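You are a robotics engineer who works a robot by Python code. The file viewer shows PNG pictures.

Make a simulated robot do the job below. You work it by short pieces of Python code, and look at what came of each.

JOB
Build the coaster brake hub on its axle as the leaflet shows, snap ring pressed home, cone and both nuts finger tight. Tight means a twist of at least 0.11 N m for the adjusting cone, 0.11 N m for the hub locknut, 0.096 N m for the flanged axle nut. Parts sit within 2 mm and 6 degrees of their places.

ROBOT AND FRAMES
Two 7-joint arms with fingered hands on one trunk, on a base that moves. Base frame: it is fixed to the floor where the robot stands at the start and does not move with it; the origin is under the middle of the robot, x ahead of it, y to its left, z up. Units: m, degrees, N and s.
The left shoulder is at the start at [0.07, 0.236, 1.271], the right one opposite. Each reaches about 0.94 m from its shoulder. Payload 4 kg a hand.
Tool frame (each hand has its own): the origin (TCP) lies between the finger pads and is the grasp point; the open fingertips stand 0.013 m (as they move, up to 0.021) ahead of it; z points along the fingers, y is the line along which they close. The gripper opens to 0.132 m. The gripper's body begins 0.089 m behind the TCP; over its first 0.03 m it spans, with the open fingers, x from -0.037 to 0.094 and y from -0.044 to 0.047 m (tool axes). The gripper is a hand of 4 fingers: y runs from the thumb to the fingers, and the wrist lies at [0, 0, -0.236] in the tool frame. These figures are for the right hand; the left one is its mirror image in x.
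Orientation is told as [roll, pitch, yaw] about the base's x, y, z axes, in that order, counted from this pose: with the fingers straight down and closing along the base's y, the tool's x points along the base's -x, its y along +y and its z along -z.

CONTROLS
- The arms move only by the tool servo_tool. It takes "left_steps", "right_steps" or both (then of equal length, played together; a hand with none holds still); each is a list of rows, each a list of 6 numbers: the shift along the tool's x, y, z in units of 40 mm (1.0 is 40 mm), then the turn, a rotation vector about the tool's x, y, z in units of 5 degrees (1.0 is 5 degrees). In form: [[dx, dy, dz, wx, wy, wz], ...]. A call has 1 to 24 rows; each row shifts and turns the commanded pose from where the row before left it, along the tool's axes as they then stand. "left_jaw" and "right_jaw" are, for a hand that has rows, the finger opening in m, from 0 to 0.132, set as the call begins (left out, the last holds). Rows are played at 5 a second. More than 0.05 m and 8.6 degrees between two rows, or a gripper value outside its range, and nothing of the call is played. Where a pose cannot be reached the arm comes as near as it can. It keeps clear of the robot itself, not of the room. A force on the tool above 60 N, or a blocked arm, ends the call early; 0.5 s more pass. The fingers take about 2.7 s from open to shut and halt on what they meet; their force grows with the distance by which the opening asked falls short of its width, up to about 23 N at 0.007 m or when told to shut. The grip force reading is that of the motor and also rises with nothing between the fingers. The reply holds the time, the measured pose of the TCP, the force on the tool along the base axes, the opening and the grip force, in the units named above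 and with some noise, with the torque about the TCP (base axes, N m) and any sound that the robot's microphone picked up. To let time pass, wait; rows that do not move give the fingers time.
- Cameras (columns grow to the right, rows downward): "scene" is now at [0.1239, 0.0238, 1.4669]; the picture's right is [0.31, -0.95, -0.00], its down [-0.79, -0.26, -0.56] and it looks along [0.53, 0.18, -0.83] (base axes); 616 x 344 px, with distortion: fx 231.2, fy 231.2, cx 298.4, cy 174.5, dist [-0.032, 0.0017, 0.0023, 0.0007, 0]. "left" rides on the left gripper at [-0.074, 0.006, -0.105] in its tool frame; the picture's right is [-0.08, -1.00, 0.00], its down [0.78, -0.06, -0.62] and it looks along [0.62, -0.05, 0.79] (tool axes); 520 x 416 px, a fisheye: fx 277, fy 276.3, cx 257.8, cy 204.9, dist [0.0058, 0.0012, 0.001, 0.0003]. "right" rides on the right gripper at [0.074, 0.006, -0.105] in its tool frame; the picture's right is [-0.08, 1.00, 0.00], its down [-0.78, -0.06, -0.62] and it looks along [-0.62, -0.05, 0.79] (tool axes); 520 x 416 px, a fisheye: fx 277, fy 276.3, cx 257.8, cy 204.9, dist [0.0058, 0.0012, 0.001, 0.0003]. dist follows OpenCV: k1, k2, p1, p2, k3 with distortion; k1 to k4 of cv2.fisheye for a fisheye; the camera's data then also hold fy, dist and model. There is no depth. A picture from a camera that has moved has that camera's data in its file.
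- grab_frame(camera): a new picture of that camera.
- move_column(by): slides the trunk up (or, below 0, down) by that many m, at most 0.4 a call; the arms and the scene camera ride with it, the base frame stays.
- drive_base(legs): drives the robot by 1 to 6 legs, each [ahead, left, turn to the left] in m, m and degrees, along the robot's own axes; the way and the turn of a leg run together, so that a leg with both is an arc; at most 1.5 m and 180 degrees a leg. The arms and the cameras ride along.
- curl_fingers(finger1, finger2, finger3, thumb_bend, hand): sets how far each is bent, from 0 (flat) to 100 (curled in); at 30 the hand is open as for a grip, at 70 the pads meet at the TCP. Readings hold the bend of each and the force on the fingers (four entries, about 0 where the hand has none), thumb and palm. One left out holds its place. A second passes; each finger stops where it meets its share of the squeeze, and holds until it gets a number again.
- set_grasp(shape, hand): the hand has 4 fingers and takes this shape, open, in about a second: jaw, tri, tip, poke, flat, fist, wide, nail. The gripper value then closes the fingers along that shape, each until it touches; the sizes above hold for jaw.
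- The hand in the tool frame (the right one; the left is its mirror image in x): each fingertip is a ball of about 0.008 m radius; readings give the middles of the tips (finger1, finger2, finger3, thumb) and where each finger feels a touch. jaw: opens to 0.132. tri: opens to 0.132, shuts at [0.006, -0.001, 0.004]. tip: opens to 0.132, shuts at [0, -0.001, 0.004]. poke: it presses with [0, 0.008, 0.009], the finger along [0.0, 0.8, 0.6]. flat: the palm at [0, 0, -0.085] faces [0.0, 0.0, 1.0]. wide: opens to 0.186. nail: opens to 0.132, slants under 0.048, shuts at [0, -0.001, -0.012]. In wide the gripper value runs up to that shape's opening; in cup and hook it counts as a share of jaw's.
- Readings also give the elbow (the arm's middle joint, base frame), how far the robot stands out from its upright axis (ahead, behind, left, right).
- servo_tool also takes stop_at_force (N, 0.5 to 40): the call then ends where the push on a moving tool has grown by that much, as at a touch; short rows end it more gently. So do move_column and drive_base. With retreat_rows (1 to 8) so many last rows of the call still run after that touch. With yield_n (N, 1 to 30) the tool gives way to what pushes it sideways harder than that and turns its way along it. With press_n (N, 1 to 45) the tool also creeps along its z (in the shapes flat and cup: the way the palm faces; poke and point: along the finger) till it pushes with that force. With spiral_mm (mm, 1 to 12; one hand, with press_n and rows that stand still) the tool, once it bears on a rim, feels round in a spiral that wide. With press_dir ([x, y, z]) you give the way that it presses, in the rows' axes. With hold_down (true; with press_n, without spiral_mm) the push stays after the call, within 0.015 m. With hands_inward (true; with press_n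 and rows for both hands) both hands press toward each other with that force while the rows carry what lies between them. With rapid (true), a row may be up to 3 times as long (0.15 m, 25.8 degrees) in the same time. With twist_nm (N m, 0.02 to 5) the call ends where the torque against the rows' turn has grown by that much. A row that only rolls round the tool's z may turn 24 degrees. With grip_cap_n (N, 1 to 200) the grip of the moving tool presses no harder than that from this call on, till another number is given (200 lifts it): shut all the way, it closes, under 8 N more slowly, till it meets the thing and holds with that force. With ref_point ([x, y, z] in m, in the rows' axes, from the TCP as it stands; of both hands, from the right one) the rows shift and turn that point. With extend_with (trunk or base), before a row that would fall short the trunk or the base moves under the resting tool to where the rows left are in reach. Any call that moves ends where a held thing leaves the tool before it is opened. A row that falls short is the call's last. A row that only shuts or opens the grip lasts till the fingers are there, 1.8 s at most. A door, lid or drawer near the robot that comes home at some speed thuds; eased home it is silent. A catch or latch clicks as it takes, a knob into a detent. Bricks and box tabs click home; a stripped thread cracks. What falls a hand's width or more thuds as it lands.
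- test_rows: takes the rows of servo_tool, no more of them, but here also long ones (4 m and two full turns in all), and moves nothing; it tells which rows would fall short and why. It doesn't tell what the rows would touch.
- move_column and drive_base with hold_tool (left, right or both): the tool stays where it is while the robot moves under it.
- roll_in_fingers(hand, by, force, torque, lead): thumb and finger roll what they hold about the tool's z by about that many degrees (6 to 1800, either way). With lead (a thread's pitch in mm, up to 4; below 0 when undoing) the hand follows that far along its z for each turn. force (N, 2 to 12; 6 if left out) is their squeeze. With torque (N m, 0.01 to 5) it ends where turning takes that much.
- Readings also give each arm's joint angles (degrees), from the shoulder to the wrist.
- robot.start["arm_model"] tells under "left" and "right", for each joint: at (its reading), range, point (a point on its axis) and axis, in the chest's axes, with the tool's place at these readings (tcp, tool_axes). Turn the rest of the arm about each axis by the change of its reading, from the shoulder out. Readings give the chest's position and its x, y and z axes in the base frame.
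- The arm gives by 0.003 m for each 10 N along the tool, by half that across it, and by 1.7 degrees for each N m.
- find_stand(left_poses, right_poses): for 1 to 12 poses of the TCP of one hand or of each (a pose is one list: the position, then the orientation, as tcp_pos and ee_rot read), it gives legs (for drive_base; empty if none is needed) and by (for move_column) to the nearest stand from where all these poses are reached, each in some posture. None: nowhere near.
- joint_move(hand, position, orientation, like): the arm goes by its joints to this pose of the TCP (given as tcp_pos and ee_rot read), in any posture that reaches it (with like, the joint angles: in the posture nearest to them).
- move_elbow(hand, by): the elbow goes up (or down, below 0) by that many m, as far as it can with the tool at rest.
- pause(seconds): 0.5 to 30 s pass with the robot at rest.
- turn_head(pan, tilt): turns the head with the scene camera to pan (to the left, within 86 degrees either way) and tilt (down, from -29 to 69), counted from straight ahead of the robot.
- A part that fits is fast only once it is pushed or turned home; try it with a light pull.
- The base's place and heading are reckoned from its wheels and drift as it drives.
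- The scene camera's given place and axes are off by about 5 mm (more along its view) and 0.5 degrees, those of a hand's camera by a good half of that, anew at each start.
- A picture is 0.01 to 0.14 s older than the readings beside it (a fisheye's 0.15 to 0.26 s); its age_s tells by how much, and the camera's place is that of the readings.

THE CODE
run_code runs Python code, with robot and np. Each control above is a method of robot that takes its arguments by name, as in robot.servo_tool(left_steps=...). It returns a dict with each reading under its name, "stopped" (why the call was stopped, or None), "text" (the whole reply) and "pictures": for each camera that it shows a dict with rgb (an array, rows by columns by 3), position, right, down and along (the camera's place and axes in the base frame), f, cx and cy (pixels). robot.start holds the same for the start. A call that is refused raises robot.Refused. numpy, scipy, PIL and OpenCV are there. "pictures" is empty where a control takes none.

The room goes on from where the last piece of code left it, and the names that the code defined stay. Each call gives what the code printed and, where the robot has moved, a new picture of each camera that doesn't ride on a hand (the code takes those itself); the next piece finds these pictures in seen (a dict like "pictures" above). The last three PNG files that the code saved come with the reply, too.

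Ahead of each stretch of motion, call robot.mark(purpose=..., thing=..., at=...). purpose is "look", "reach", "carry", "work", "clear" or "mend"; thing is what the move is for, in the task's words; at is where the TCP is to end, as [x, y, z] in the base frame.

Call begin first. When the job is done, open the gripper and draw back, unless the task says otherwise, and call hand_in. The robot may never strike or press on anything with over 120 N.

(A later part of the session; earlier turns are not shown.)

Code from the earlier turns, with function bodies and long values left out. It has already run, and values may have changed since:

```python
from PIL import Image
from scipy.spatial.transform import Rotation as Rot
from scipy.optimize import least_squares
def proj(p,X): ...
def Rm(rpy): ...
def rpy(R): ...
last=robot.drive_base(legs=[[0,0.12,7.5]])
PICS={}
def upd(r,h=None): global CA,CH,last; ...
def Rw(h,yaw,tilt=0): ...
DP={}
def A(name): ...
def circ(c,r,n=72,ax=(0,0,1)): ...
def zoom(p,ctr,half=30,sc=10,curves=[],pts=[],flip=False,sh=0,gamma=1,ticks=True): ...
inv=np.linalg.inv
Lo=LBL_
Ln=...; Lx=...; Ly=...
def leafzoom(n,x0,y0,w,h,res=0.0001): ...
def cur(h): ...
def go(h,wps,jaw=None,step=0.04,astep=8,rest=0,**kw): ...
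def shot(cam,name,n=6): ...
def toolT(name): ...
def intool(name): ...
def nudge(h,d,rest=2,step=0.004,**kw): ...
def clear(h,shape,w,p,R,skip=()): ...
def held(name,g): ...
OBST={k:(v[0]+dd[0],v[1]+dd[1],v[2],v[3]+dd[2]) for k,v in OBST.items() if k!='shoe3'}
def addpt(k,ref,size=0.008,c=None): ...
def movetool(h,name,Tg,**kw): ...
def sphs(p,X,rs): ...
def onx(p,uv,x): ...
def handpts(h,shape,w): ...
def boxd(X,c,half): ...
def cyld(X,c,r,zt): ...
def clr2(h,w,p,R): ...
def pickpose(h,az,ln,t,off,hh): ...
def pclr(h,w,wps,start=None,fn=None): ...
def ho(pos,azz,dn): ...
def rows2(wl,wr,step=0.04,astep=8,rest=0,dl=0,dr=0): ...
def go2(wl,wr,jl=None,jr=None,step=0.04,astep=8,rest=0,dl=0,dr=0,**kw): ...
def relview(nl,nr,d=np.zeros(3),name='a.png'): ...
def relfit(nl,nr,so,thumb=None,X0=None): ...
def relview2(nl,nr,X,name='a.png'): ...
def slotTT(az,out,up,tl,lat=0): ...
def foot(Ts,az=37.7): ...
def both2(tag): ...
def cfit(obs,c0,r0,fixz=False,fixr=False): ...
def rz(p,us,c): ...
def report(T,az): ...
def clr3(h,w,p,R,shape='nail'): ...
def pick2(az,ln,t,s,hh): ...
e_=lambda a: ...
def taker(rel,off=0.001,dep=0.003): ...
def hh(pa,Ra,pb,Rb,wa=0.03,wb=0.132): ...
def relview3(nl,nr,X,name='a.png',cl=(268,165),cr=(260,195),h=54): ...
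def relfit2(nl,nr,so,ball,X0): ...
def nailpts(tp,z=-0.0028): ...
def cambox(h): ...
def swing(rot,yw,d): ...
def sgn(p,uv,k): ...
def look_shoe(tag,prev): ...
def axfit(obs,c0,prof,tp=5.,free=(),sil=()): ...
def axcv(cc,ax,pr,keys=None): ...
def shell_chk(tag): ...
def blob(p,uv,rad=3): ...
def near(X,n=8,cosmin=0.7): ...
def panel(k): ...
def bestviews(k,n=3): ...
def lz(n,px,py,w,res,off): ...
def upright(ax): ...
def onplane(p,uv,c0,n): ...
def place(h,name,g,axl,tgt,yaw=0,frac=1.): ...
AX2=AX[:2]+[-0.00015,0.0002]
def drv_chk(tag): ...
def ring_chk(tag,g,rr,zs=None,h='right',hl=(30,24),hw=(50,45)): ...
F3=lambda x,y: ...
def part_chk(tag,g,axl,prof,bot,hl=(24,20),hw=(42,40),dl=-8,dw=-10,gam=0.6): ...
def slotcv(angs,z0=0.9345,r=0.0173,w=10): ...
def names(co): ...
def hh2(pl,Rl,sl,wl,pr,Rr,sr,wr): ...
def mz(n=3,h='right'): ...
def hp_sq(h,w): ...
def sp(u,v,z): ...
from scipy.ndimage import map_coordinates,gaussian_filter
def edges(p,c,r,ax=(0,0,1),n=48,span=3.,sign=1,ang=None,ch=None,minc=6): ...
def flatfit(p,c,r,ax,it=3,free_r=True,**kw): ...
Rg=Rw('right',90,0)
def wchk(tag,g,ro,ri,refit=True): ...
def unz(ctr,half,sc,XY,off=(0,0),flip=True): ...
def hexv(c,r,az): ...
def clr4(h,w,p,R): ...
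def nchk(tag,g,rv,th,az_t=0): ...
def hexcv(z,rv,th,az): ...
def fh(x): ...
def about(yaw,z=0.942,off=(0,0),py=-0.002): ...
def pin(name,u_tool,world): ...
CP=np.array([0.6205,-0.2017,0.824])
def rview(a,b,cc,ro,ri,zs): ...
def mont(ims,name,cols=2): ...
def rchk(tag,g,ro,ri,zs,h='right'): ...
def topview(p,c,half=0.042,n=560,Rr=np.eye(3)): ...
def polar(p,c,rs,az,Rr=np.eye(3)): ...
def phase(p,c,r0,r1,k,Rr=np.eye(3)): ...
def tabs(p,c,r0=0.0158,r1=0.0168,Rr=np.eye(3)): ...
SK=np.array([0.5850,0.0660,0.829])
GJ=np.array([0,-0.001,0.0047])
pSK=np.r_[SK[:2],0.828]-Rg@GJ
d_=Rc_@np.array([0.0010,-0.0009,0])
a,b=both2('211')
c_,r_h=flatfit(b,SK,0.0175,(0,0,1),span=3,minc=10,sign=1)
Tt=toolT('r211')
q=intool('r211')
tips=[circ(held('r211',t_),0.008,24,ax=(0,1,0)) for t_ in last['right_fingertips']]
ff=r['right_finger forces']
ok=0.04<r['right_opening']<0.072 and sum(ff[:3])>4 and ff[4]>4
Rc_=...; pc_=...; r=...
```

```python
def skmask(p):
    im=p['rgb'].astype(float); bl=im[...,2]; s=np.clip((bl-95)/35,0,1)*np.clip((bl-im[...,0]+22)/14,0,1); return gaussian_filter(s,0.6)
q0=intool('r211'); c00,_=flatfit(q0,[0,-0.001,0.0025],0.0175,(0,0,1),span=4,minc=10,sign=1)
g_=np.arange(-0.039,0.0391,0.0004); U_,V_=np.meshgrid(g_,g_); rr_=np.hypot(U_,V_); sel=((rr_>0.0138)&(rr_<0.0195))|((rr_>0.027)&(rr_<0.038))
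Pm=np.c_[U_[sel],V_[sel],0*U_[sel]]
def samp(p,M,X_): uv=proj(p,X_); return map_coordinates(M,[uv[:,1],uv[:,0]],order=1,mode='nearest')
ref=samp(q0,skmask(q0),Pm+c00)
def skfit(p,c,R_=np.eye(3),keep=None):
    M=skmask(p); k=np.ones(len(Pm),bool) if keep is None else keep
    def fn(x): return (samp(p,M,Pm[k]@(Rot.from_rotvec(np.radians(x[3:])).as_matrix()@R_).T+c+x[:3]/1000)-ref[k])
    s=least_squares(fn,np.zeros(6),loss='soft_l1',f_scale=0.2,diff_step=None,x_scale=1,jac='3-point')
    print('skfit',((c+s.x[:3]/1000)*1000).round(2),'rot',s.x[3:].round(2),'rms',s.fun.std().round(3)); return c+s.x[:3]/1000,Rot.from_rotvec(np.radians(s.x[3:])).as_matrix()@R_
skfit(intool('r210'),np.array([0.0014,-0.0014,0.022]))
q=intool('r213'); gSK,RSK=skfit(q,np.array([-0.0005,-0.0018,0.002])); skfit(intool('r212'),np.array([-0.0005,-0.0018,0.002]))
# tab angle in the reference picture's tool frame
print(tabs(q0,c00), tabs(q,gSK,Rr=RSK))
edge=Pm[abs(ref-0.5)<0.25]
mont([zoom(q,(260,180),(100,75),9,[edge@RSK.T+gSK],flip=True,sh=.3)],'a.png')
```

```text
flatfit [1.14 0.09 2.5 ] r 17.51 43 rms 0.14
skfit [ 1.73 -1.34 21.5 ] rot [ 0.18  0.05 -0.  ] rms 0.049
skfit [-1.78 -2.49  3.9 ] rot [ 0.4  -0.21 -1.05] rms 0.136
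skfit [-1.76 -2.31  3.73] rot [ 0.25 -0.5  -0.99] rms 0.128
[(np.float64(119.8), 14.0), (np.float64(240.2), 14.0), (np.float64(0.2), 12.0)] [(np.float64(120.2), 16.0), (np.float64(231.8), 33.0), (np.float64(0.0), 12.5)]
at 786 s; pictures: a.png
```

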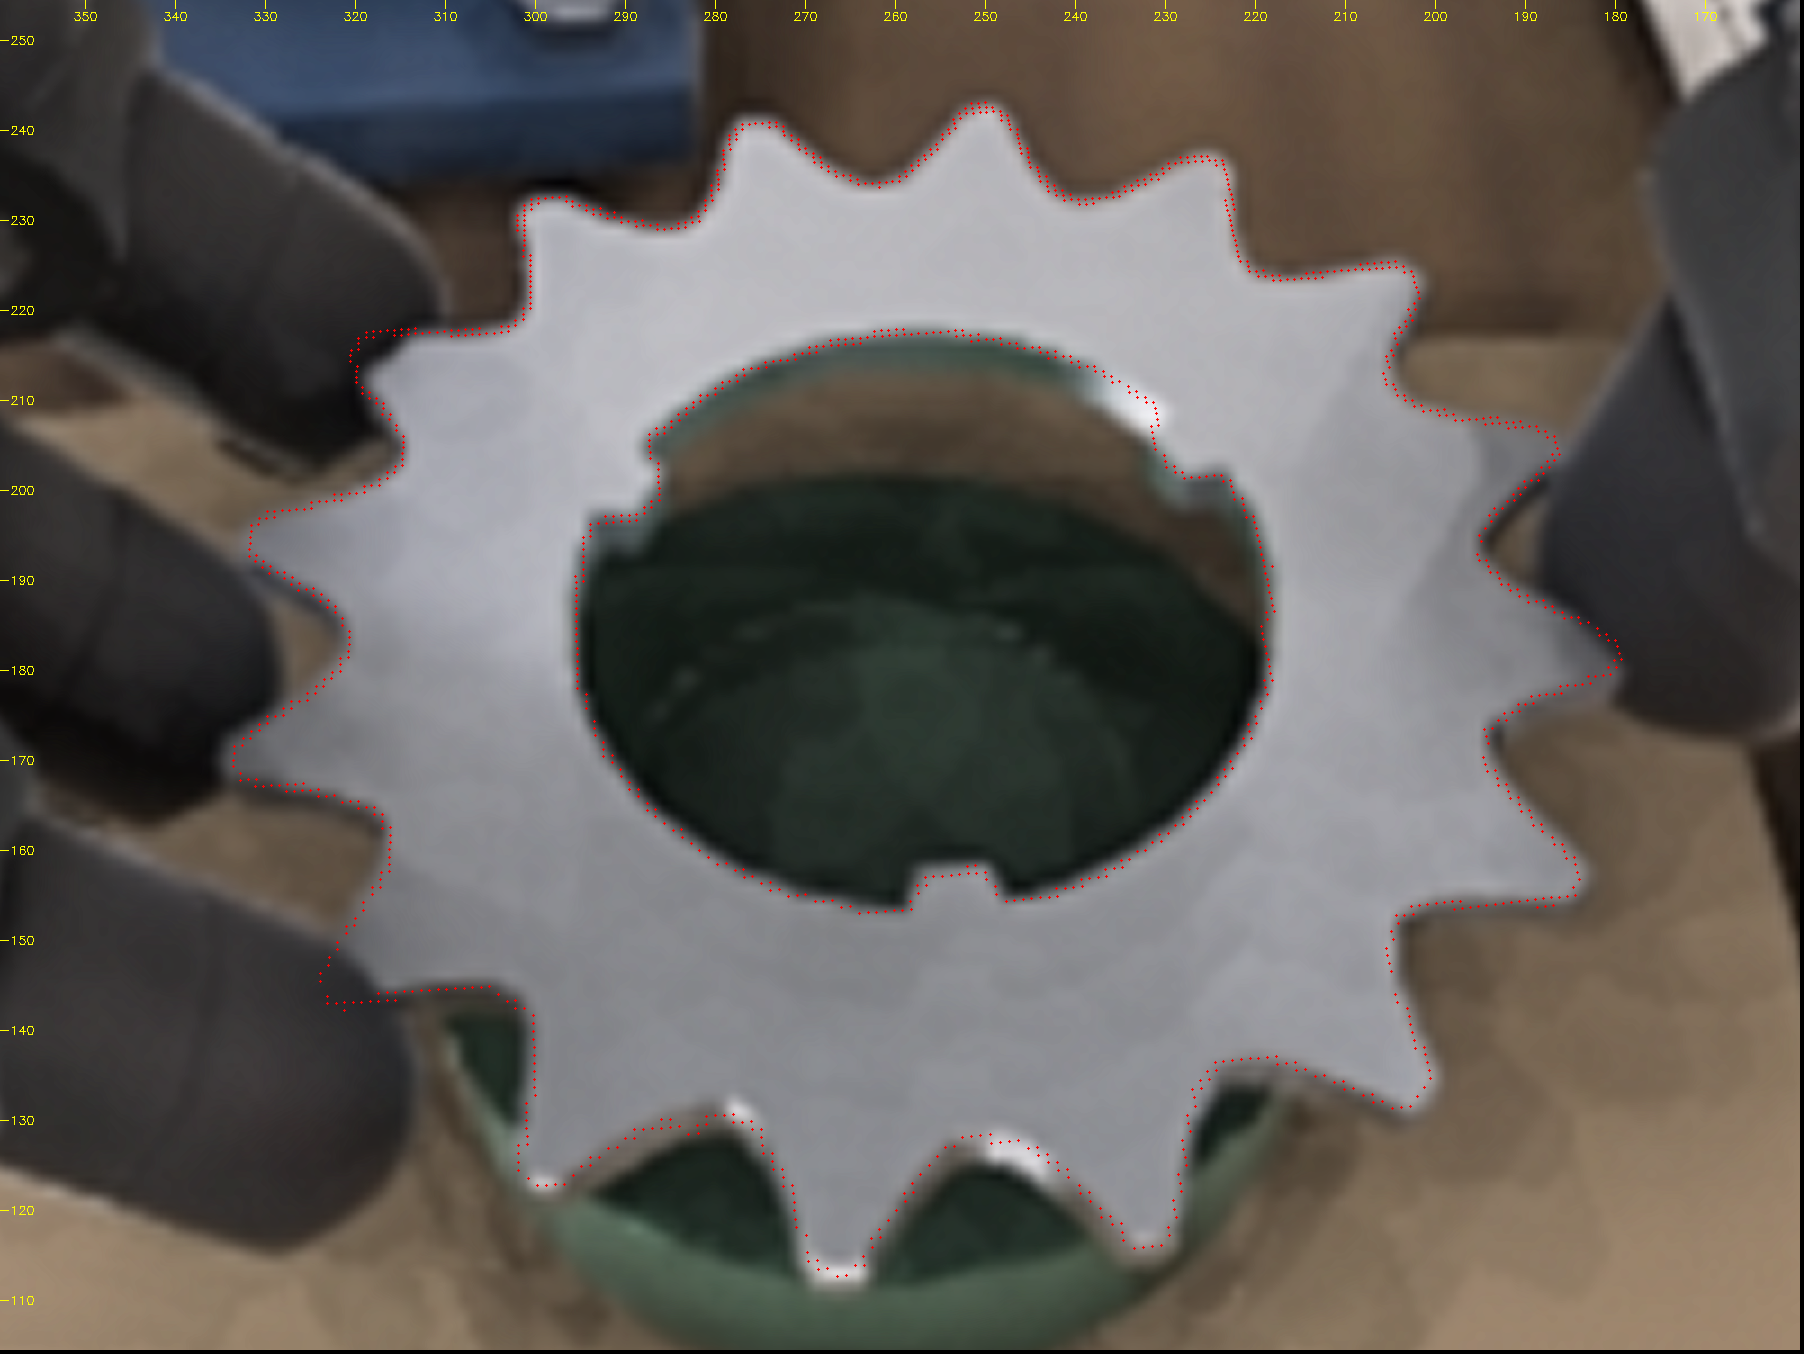

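```python
gSK=np.array([-0.0015,-0.00245,0.0035]); RK=Rm([0,0,97.0])
pT=np.r_[AX2,0.9415]-RK@gSK
wps=[(np.array([0.577,0.08,0.90]),Rg,0.025),(np.array([0.545,0.118,0.982]),RK,0.03),(pT+[0,-0.003,0.042],RK,0.025),(pT+[0,-0.001,0.032],RK,0.011),(pT+[0,-0.001,0],RK,0.008)]
go('right',wps,rest=2)
def kchk(tag):
    a,b=both2(tag); Tt=toolT('r'+tag); cc=held('r'+tag,gSK); Rr=Tt[:3,:3]@RSK
    print('top-AX2',((cc[:2]-AX2)*1000).round(2),cc[2].round(4),'axis',np.degrees(Rr[:2,2]).round(2),'tab',(np.degrees(np.arctan2(Rr[1,0],Rr[0,0]))%360).round(2),'bias',((Tt[:3,3]-cur('right')[0])*1000).round(1))
    cv_=[edge@Rr.T+cc,circ(np.r_[AX2,0.9345],0.017),slotcv([277.7,37.7,157.7],r=0.017)]
    mont([zoom(a,proj(a,cc)+[0,-2],(50,22),16,[cv_[0][::2]]+cv_[1:2],flip=True,sh=0.7,gamma=.8),zoom(b,proj(b,cc)+[0,3],(64,48),12,cv_,flip=True,sh=0.7,gamma=.7)],'a.png',cols=1)
    return a,b,cc
a,b,cc=kchk('214')
```

```text
t=789.5 right pos=[0.5193, 0.1916, 0.946] rot=[0.0, 0.1, 96.9] F=[0.5, 0.8, -0.3] M=[-0.02, 0.0, 0.0] open=0.0581 grip=10.1 ff=[3.4, 3.6, 3.9, 0.0, 10.1, 0.0] || right joints allow a turn about the tool's z of: [180.0, -180.0]
   read-cmd [-0.5  1.2  1.  -0.1 -0.  -0.1]
l214 32 [ 0.56 -0.25 -0.77 -0.1   0.01 -0.08] +- [0.17 0.13 0.17 0.03 0.04 0.04] med 0.19
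r214 21 [-0.44  1.16  0.17 -0.13  0.1   0.09] +- [0.14 0.17 0.23 0.05 0.08 0.04] med 0.09
top-AX2 [-0.59  0.57] 0.9421 axis [0.28 0.07] tab 278.11 bias [-0.6  1.6  0.6]
at 790 s; pictures: scene, a.png
```

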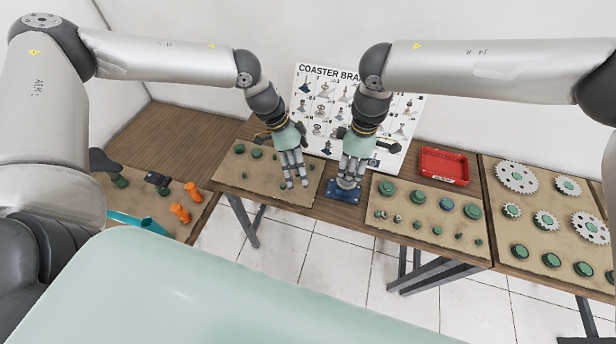

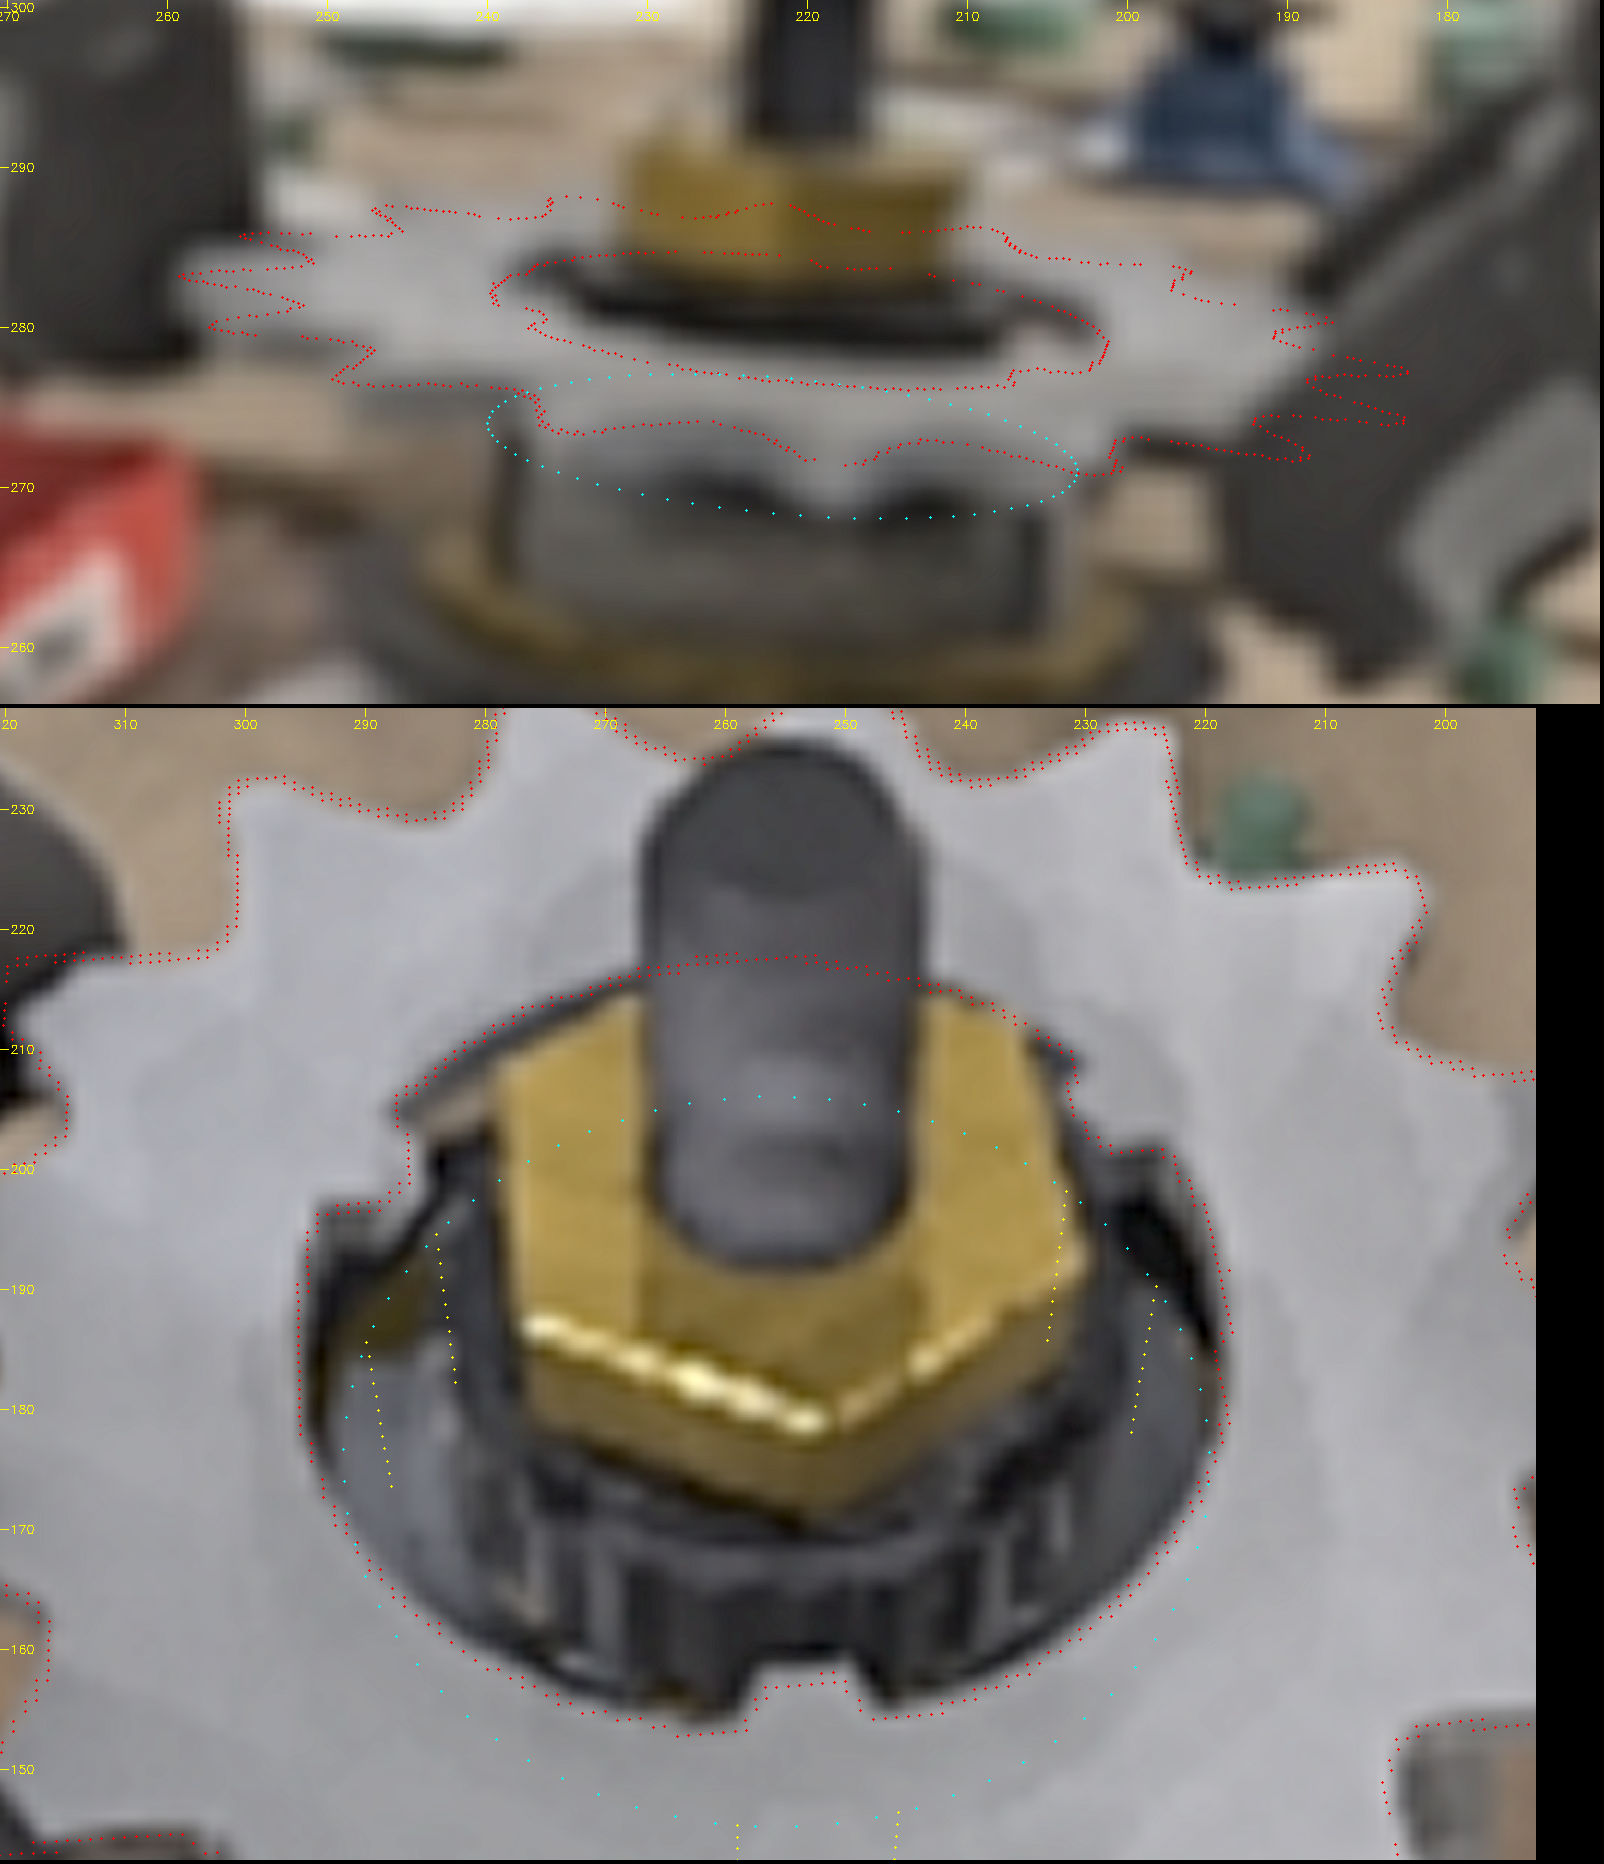

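```python
r=nudge('right',[0.0006,0.0,-0.0036],rest=2,stop_at_force=2.5)
a,b,cc=kchk('215')
```

```text
t=790.3 right pos=[0.5189, 0.1916, 0.9415] rot=[0.0, 0.1, 96.9] F=[0.3, 0.5, -0.1] M=[-0.02, -0.05, -0.03] open=0.0581 grip=9.9 ff=[3.4, 3.5, 3.9, 0.0, 10.1, 0.0] || right joints allow a turn about the tool's z of: [180.0, -180.0]
   read-cmd [-1.5  1.2  0.1 -0.1 -0.  -0.1]
l215 31 [ 0.61 -0.16 -0.64 -0.11  0.02 -0.08] +- [0.17 0.13 0.16 0.03 0.04 0.04] med 0.20
r215 20 [-0.25  0.92 -0.59 -0.2   0.11  0.08] +- [0.14 0.16 0.23 0.05 0.08 0.04] med 0.09
top-AX2 [-0.17  0.41] 0.9374 axis [0.27 0.01] tab 278.1 bias [-0.8  1.4 -0.4]
at 790 s; pictures: scene, a.png
```

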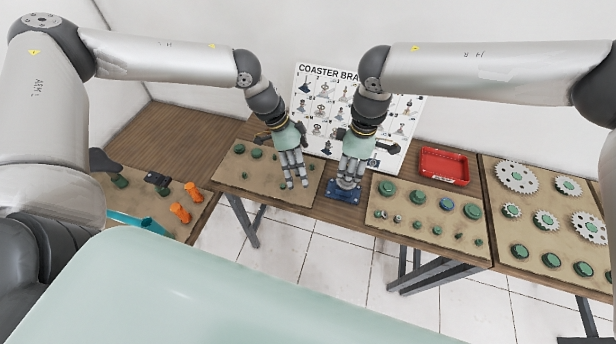

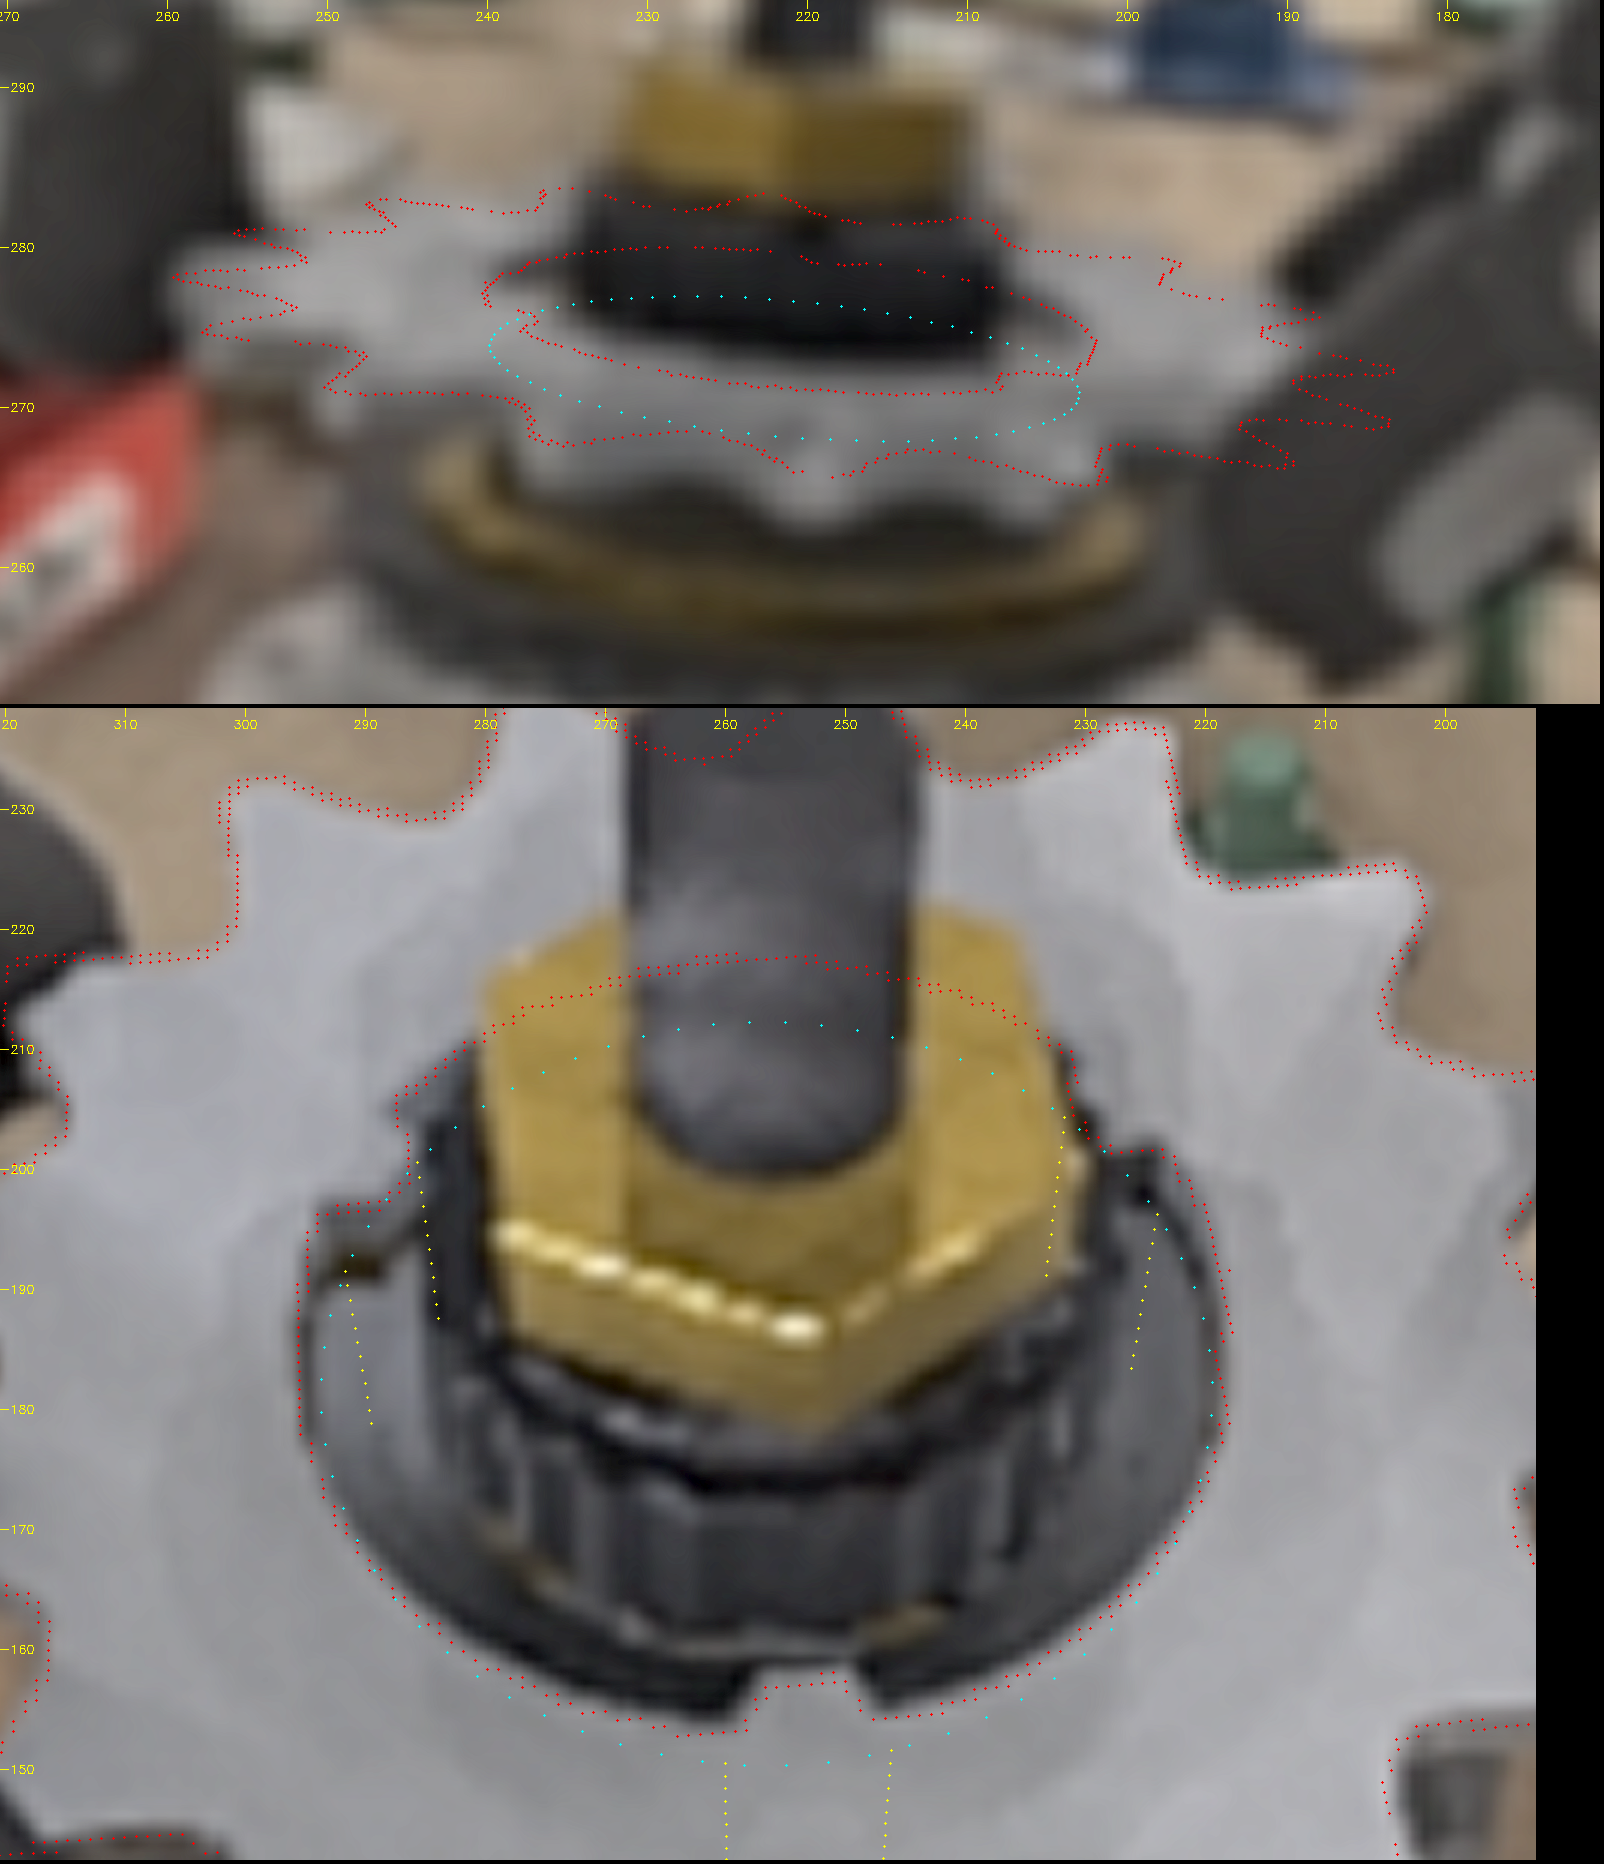

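```python
pc_,Rc_=cur('right')
r=go('right',[(pc_+[0.0002,0,-0.003],Rc_,0.001),(pc_+[0.0002,0.0001,-0.012],Rc_,0.0015)],stop_at_force=3.5)
a,b,cc=kchk('216')
```

```text
t=793.4 right pos=[0.519, 0.1916, 0.9318] rot=[0.0, 0.1, 96.9] F=[0.1, -0.4, 0.5] M=[-0.01, 0.02, 0.0] open=0.058 grip=10.3 ff=[3.7, 3.8, 4.1, 0.0, 10.4, 0.1] STOPPED: stopped in row 11 (right hand): the force on the tool changed by as much as was asked; the commanded pose now lies on the row's line, as far along as the tool got || right joints allow a turn about the tool's z of: [180.0, -180.0] | stopped in row 11 (right hand): the force on the tool changed by as much as was asked; the commanded pose now lies on the row's line, as far along as the tool got
l216 31 [ 0.59 -0.17 -0.8  -0.11 -0.01 -0.07] +- [0.17 0.13 0.17 0.03 0.04 0.04] med 0.18
r216 21 [ 0.39  0.42 -0.29 -0.11  0.09  0.11] +- [0.14 0.16 0.25 0.05 0.08 0.05] med 0.10
top-AX2 [-0.32  0.51] 0.9282 axis [0.31 0.05] tab 278.09 bias [ 0.5  0.3 -0.1]
at 793 s; pictures: scene, a.png
```

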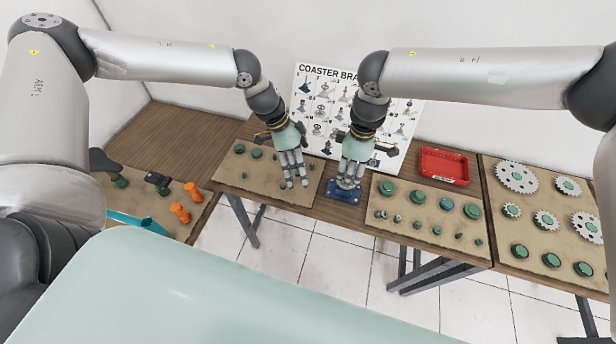

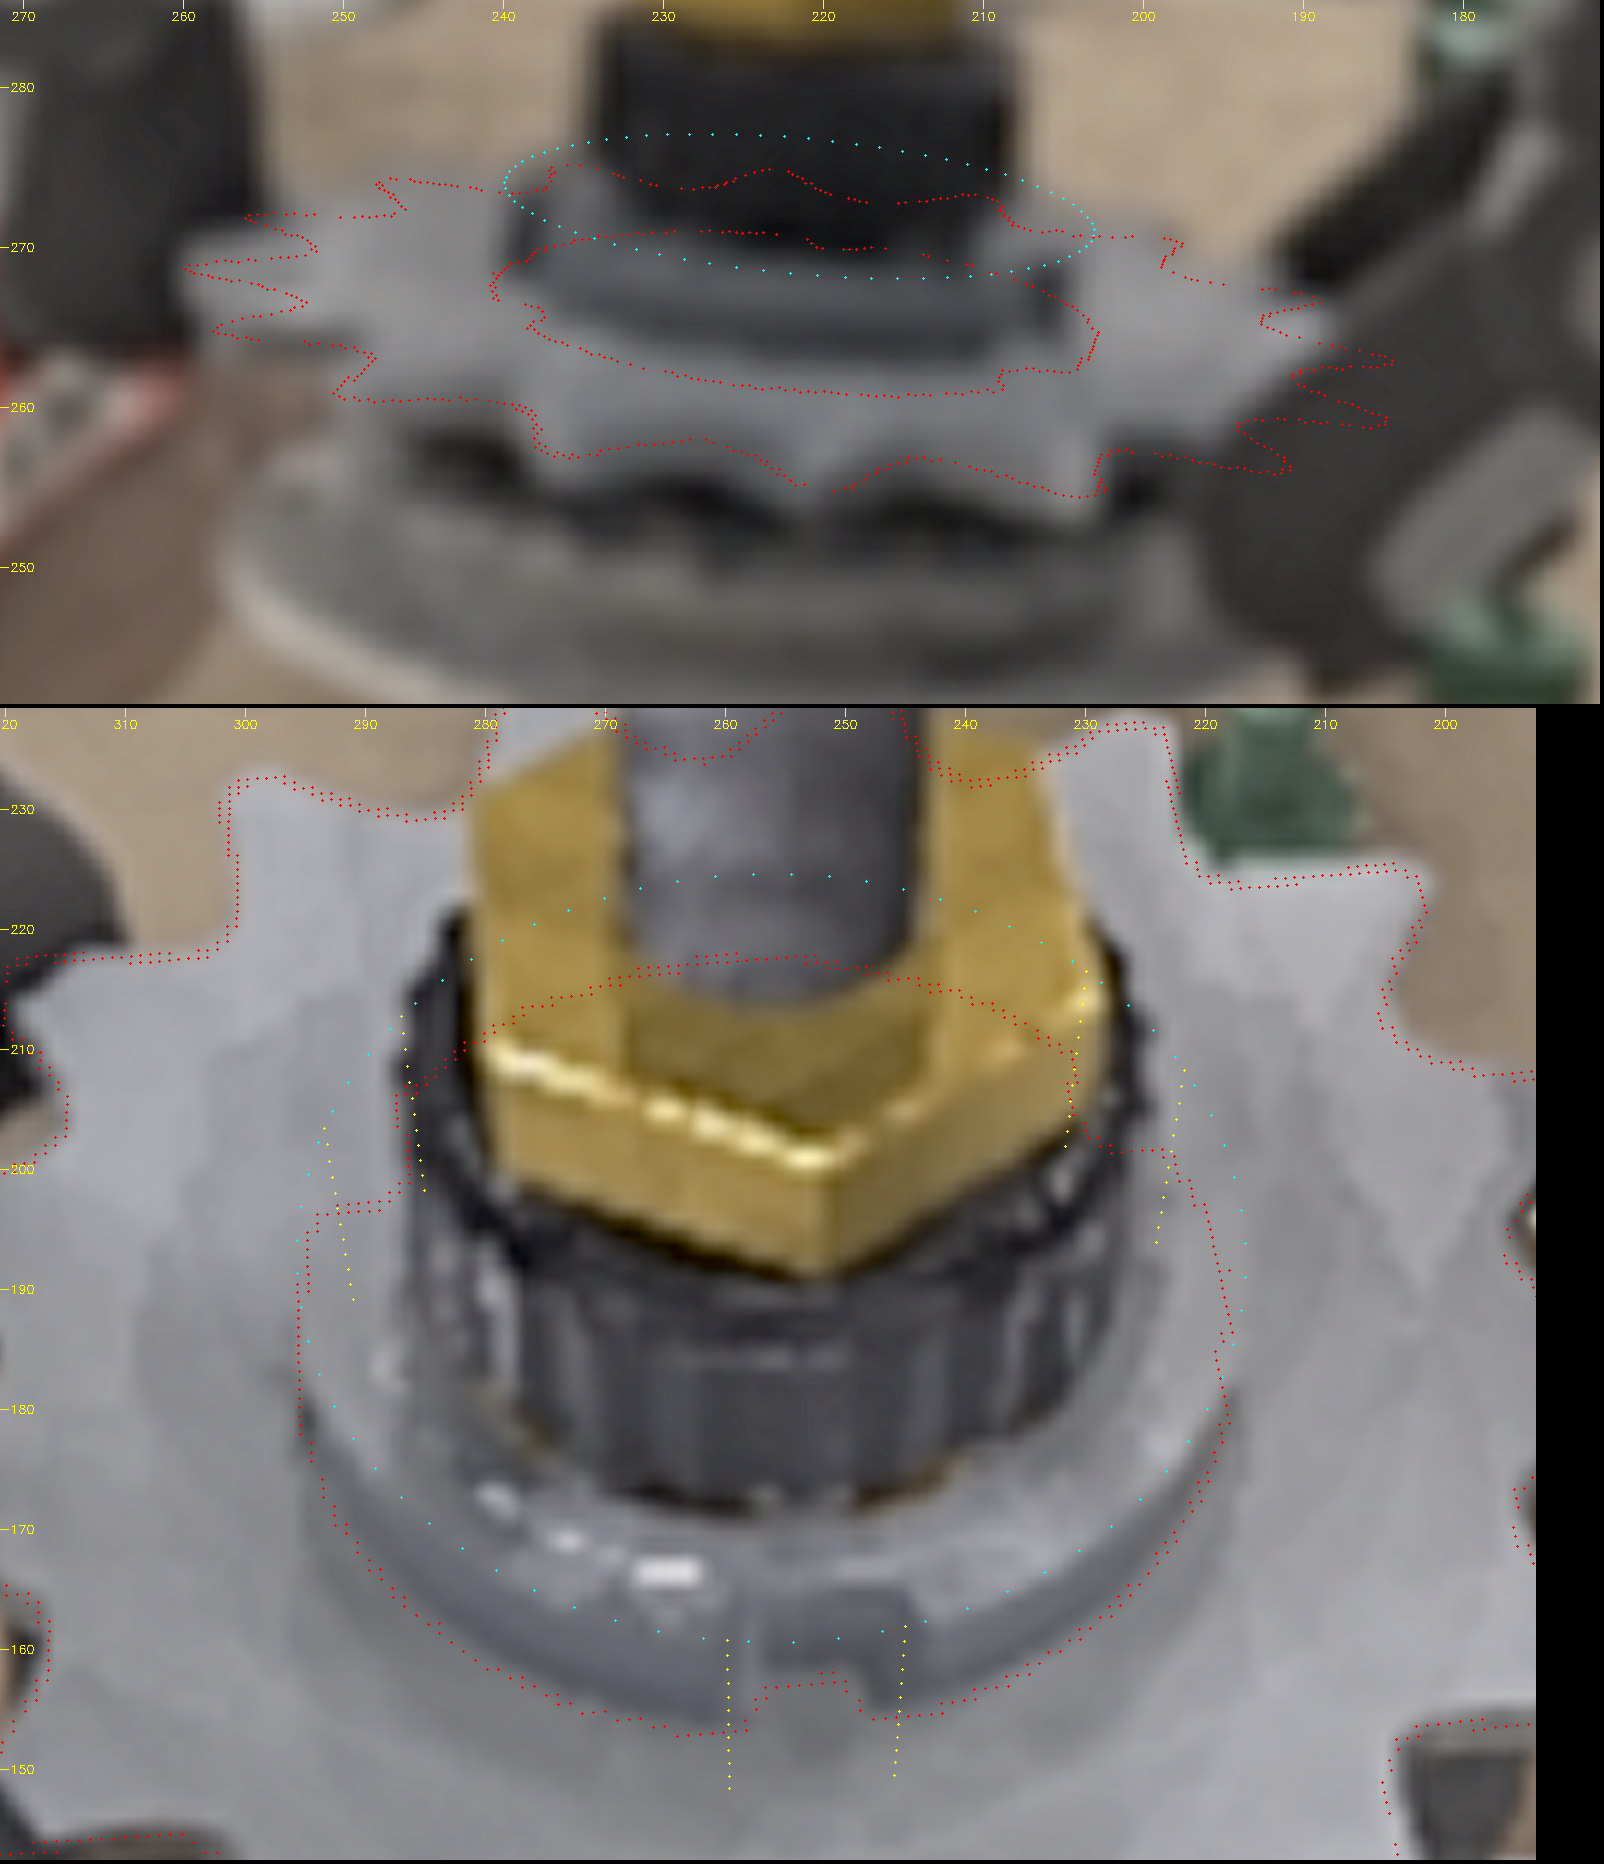

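```python
q=intool('r195'); cC5,_=flatfit(q,[0,-0.0027,0.0113],0.0268,(0,0,1),span=4,minc=4,ang=lambda u:abs(u[0]-258)<42)
p95=pin('r195',cC5,CP); p96=pin('r196',[0.001,-0.0011,-0.0041],CP)
BL=(1.0,0.3,-1.3)
for z in (0.823,0.8245,0.826):
    print(z)
    for p in (p95,p96,A('r151'),A('r152')):
        c_,r_o=flatfit(p,[0.611,-0.1255,z],0.0195,(0,0,1),span=4,minc=6,ch=BL,sign=1)
mont([zoom(p,proj(p,[0.611,-0.1255,0.823]),(42,32),11,[circ([0.611,-0.1255,0.8245],0.0195)],flip=True,sh=.5,gamma=.8) for p in (p95,p96)],'a.png')
print(Lo,Lx,Ly)
```

```text
flatfit [-0.14 -2.49 11.3 ] r 26.91 24 rms 0.64
0.823
flatfit [ 609.43 -120.25  823.  ] r 21.14 48 rms 0.37
flatfit [ 608.92 -119.71  823.  ] r 21.24 48 rms 0.48
flatfit [ 610.05 -121.32  823.  ] r 21.46 26 rms 0.19
flatfit [ 609.52 -119.65  823.  ] r 23.29 20 rms 0.15
0.8245
flatfit [ 609.7  -122.31  824.5 ] r 20.86 48 rms 0.36
flatfit [ 609.27 -122.08  824.5 ] r 20.90 48 rms 0.47
flatfit [ 609.02 -122.66  824.5 ] r 21.21 26 rms 0.19
flatfit [ 608.08 -121.46  824.5 ] r 22.93 20 rms 0.16
0.826
flatfit [ 609.97 -124.36  826.  ] r 20.57 48 rms 0.36
flatfit [ 609.6  -124.45  826.  ] r 20.58 48 rms 0.47
flatfit [ 607.99 -123.99  826.  ] r 20.95 26 rms 0.18
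flatfit [ 606.64 -123.3   826.  ] r 22.54 20 rms 0.15
[0.606  0.458  0.8044] [ 0.1326 -0.9912  0.    ] [0.4918 0.0658 0.8682]
at 793 s; pictures: a.png
```

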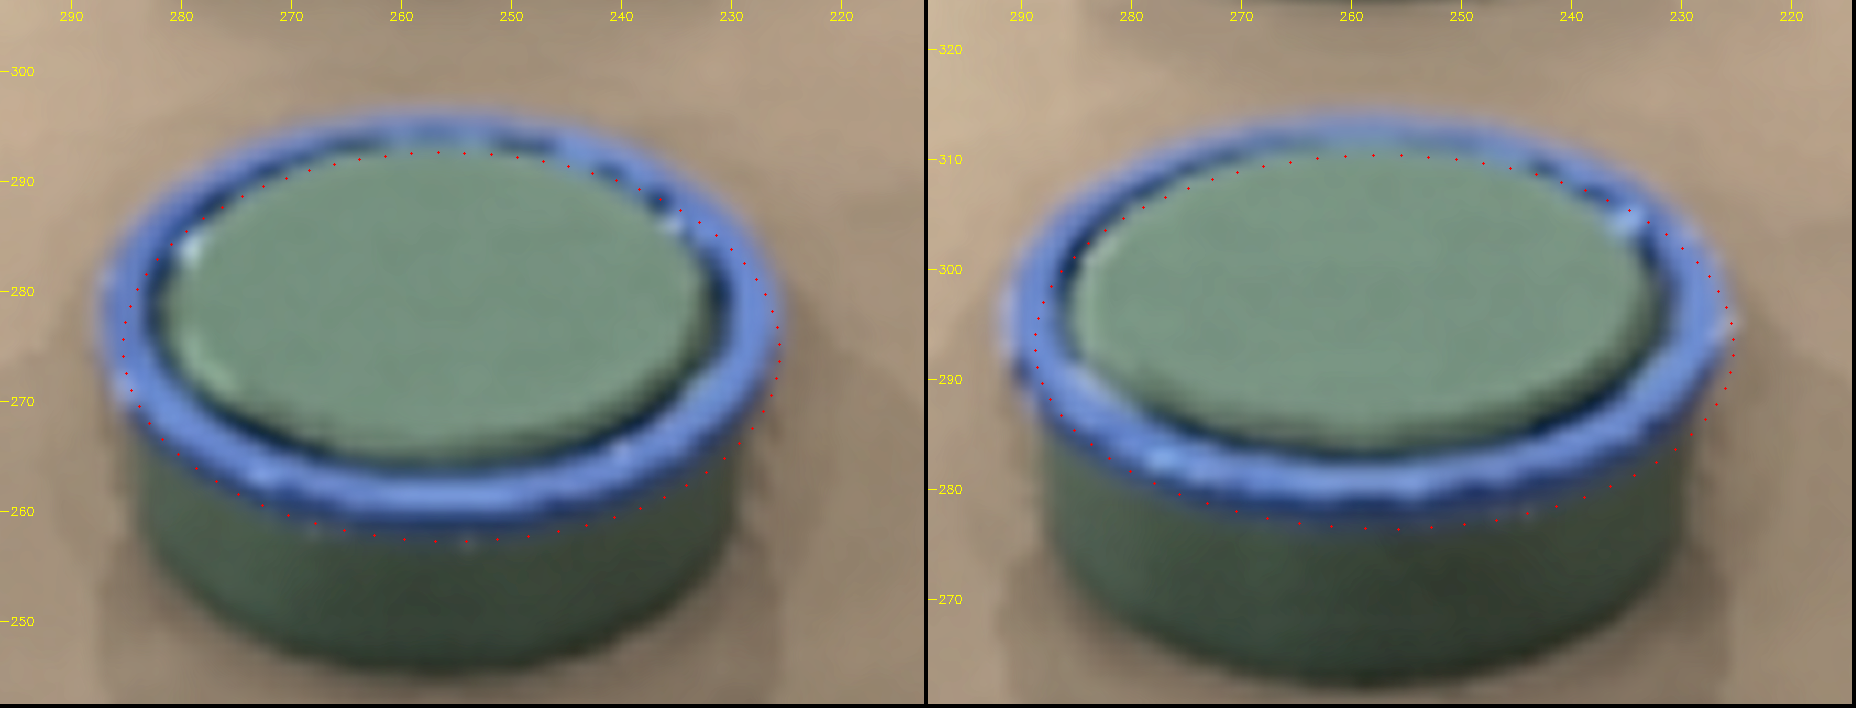

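```python
def bestleaf(x,y):
    X_=Lo+Lx*x+Ly*y; o=[]
    for n_ in PICS:
        p=PICS[n_]
        if p.get('cam') in('left','right') and n_ in DP and np.any(DP[n_]):
            v=p['position']-X_; d=np.linalg.norm(v); u=proj(A(n_),X_)
            if 50<u[0]<470 and 40<u[1]<370 and (X_-p['position'])@p['along']>0: o.append((d/np.sqrt(max(abs(v@Ln)/d,1e-3)),n_))
    return sorted(o)
im=leafzoom('r161',0,0,0.42,0.33,0.0003); Image.fromarray(im).save('b.png')
```

```text
at 793 s; pictures: b.png
```

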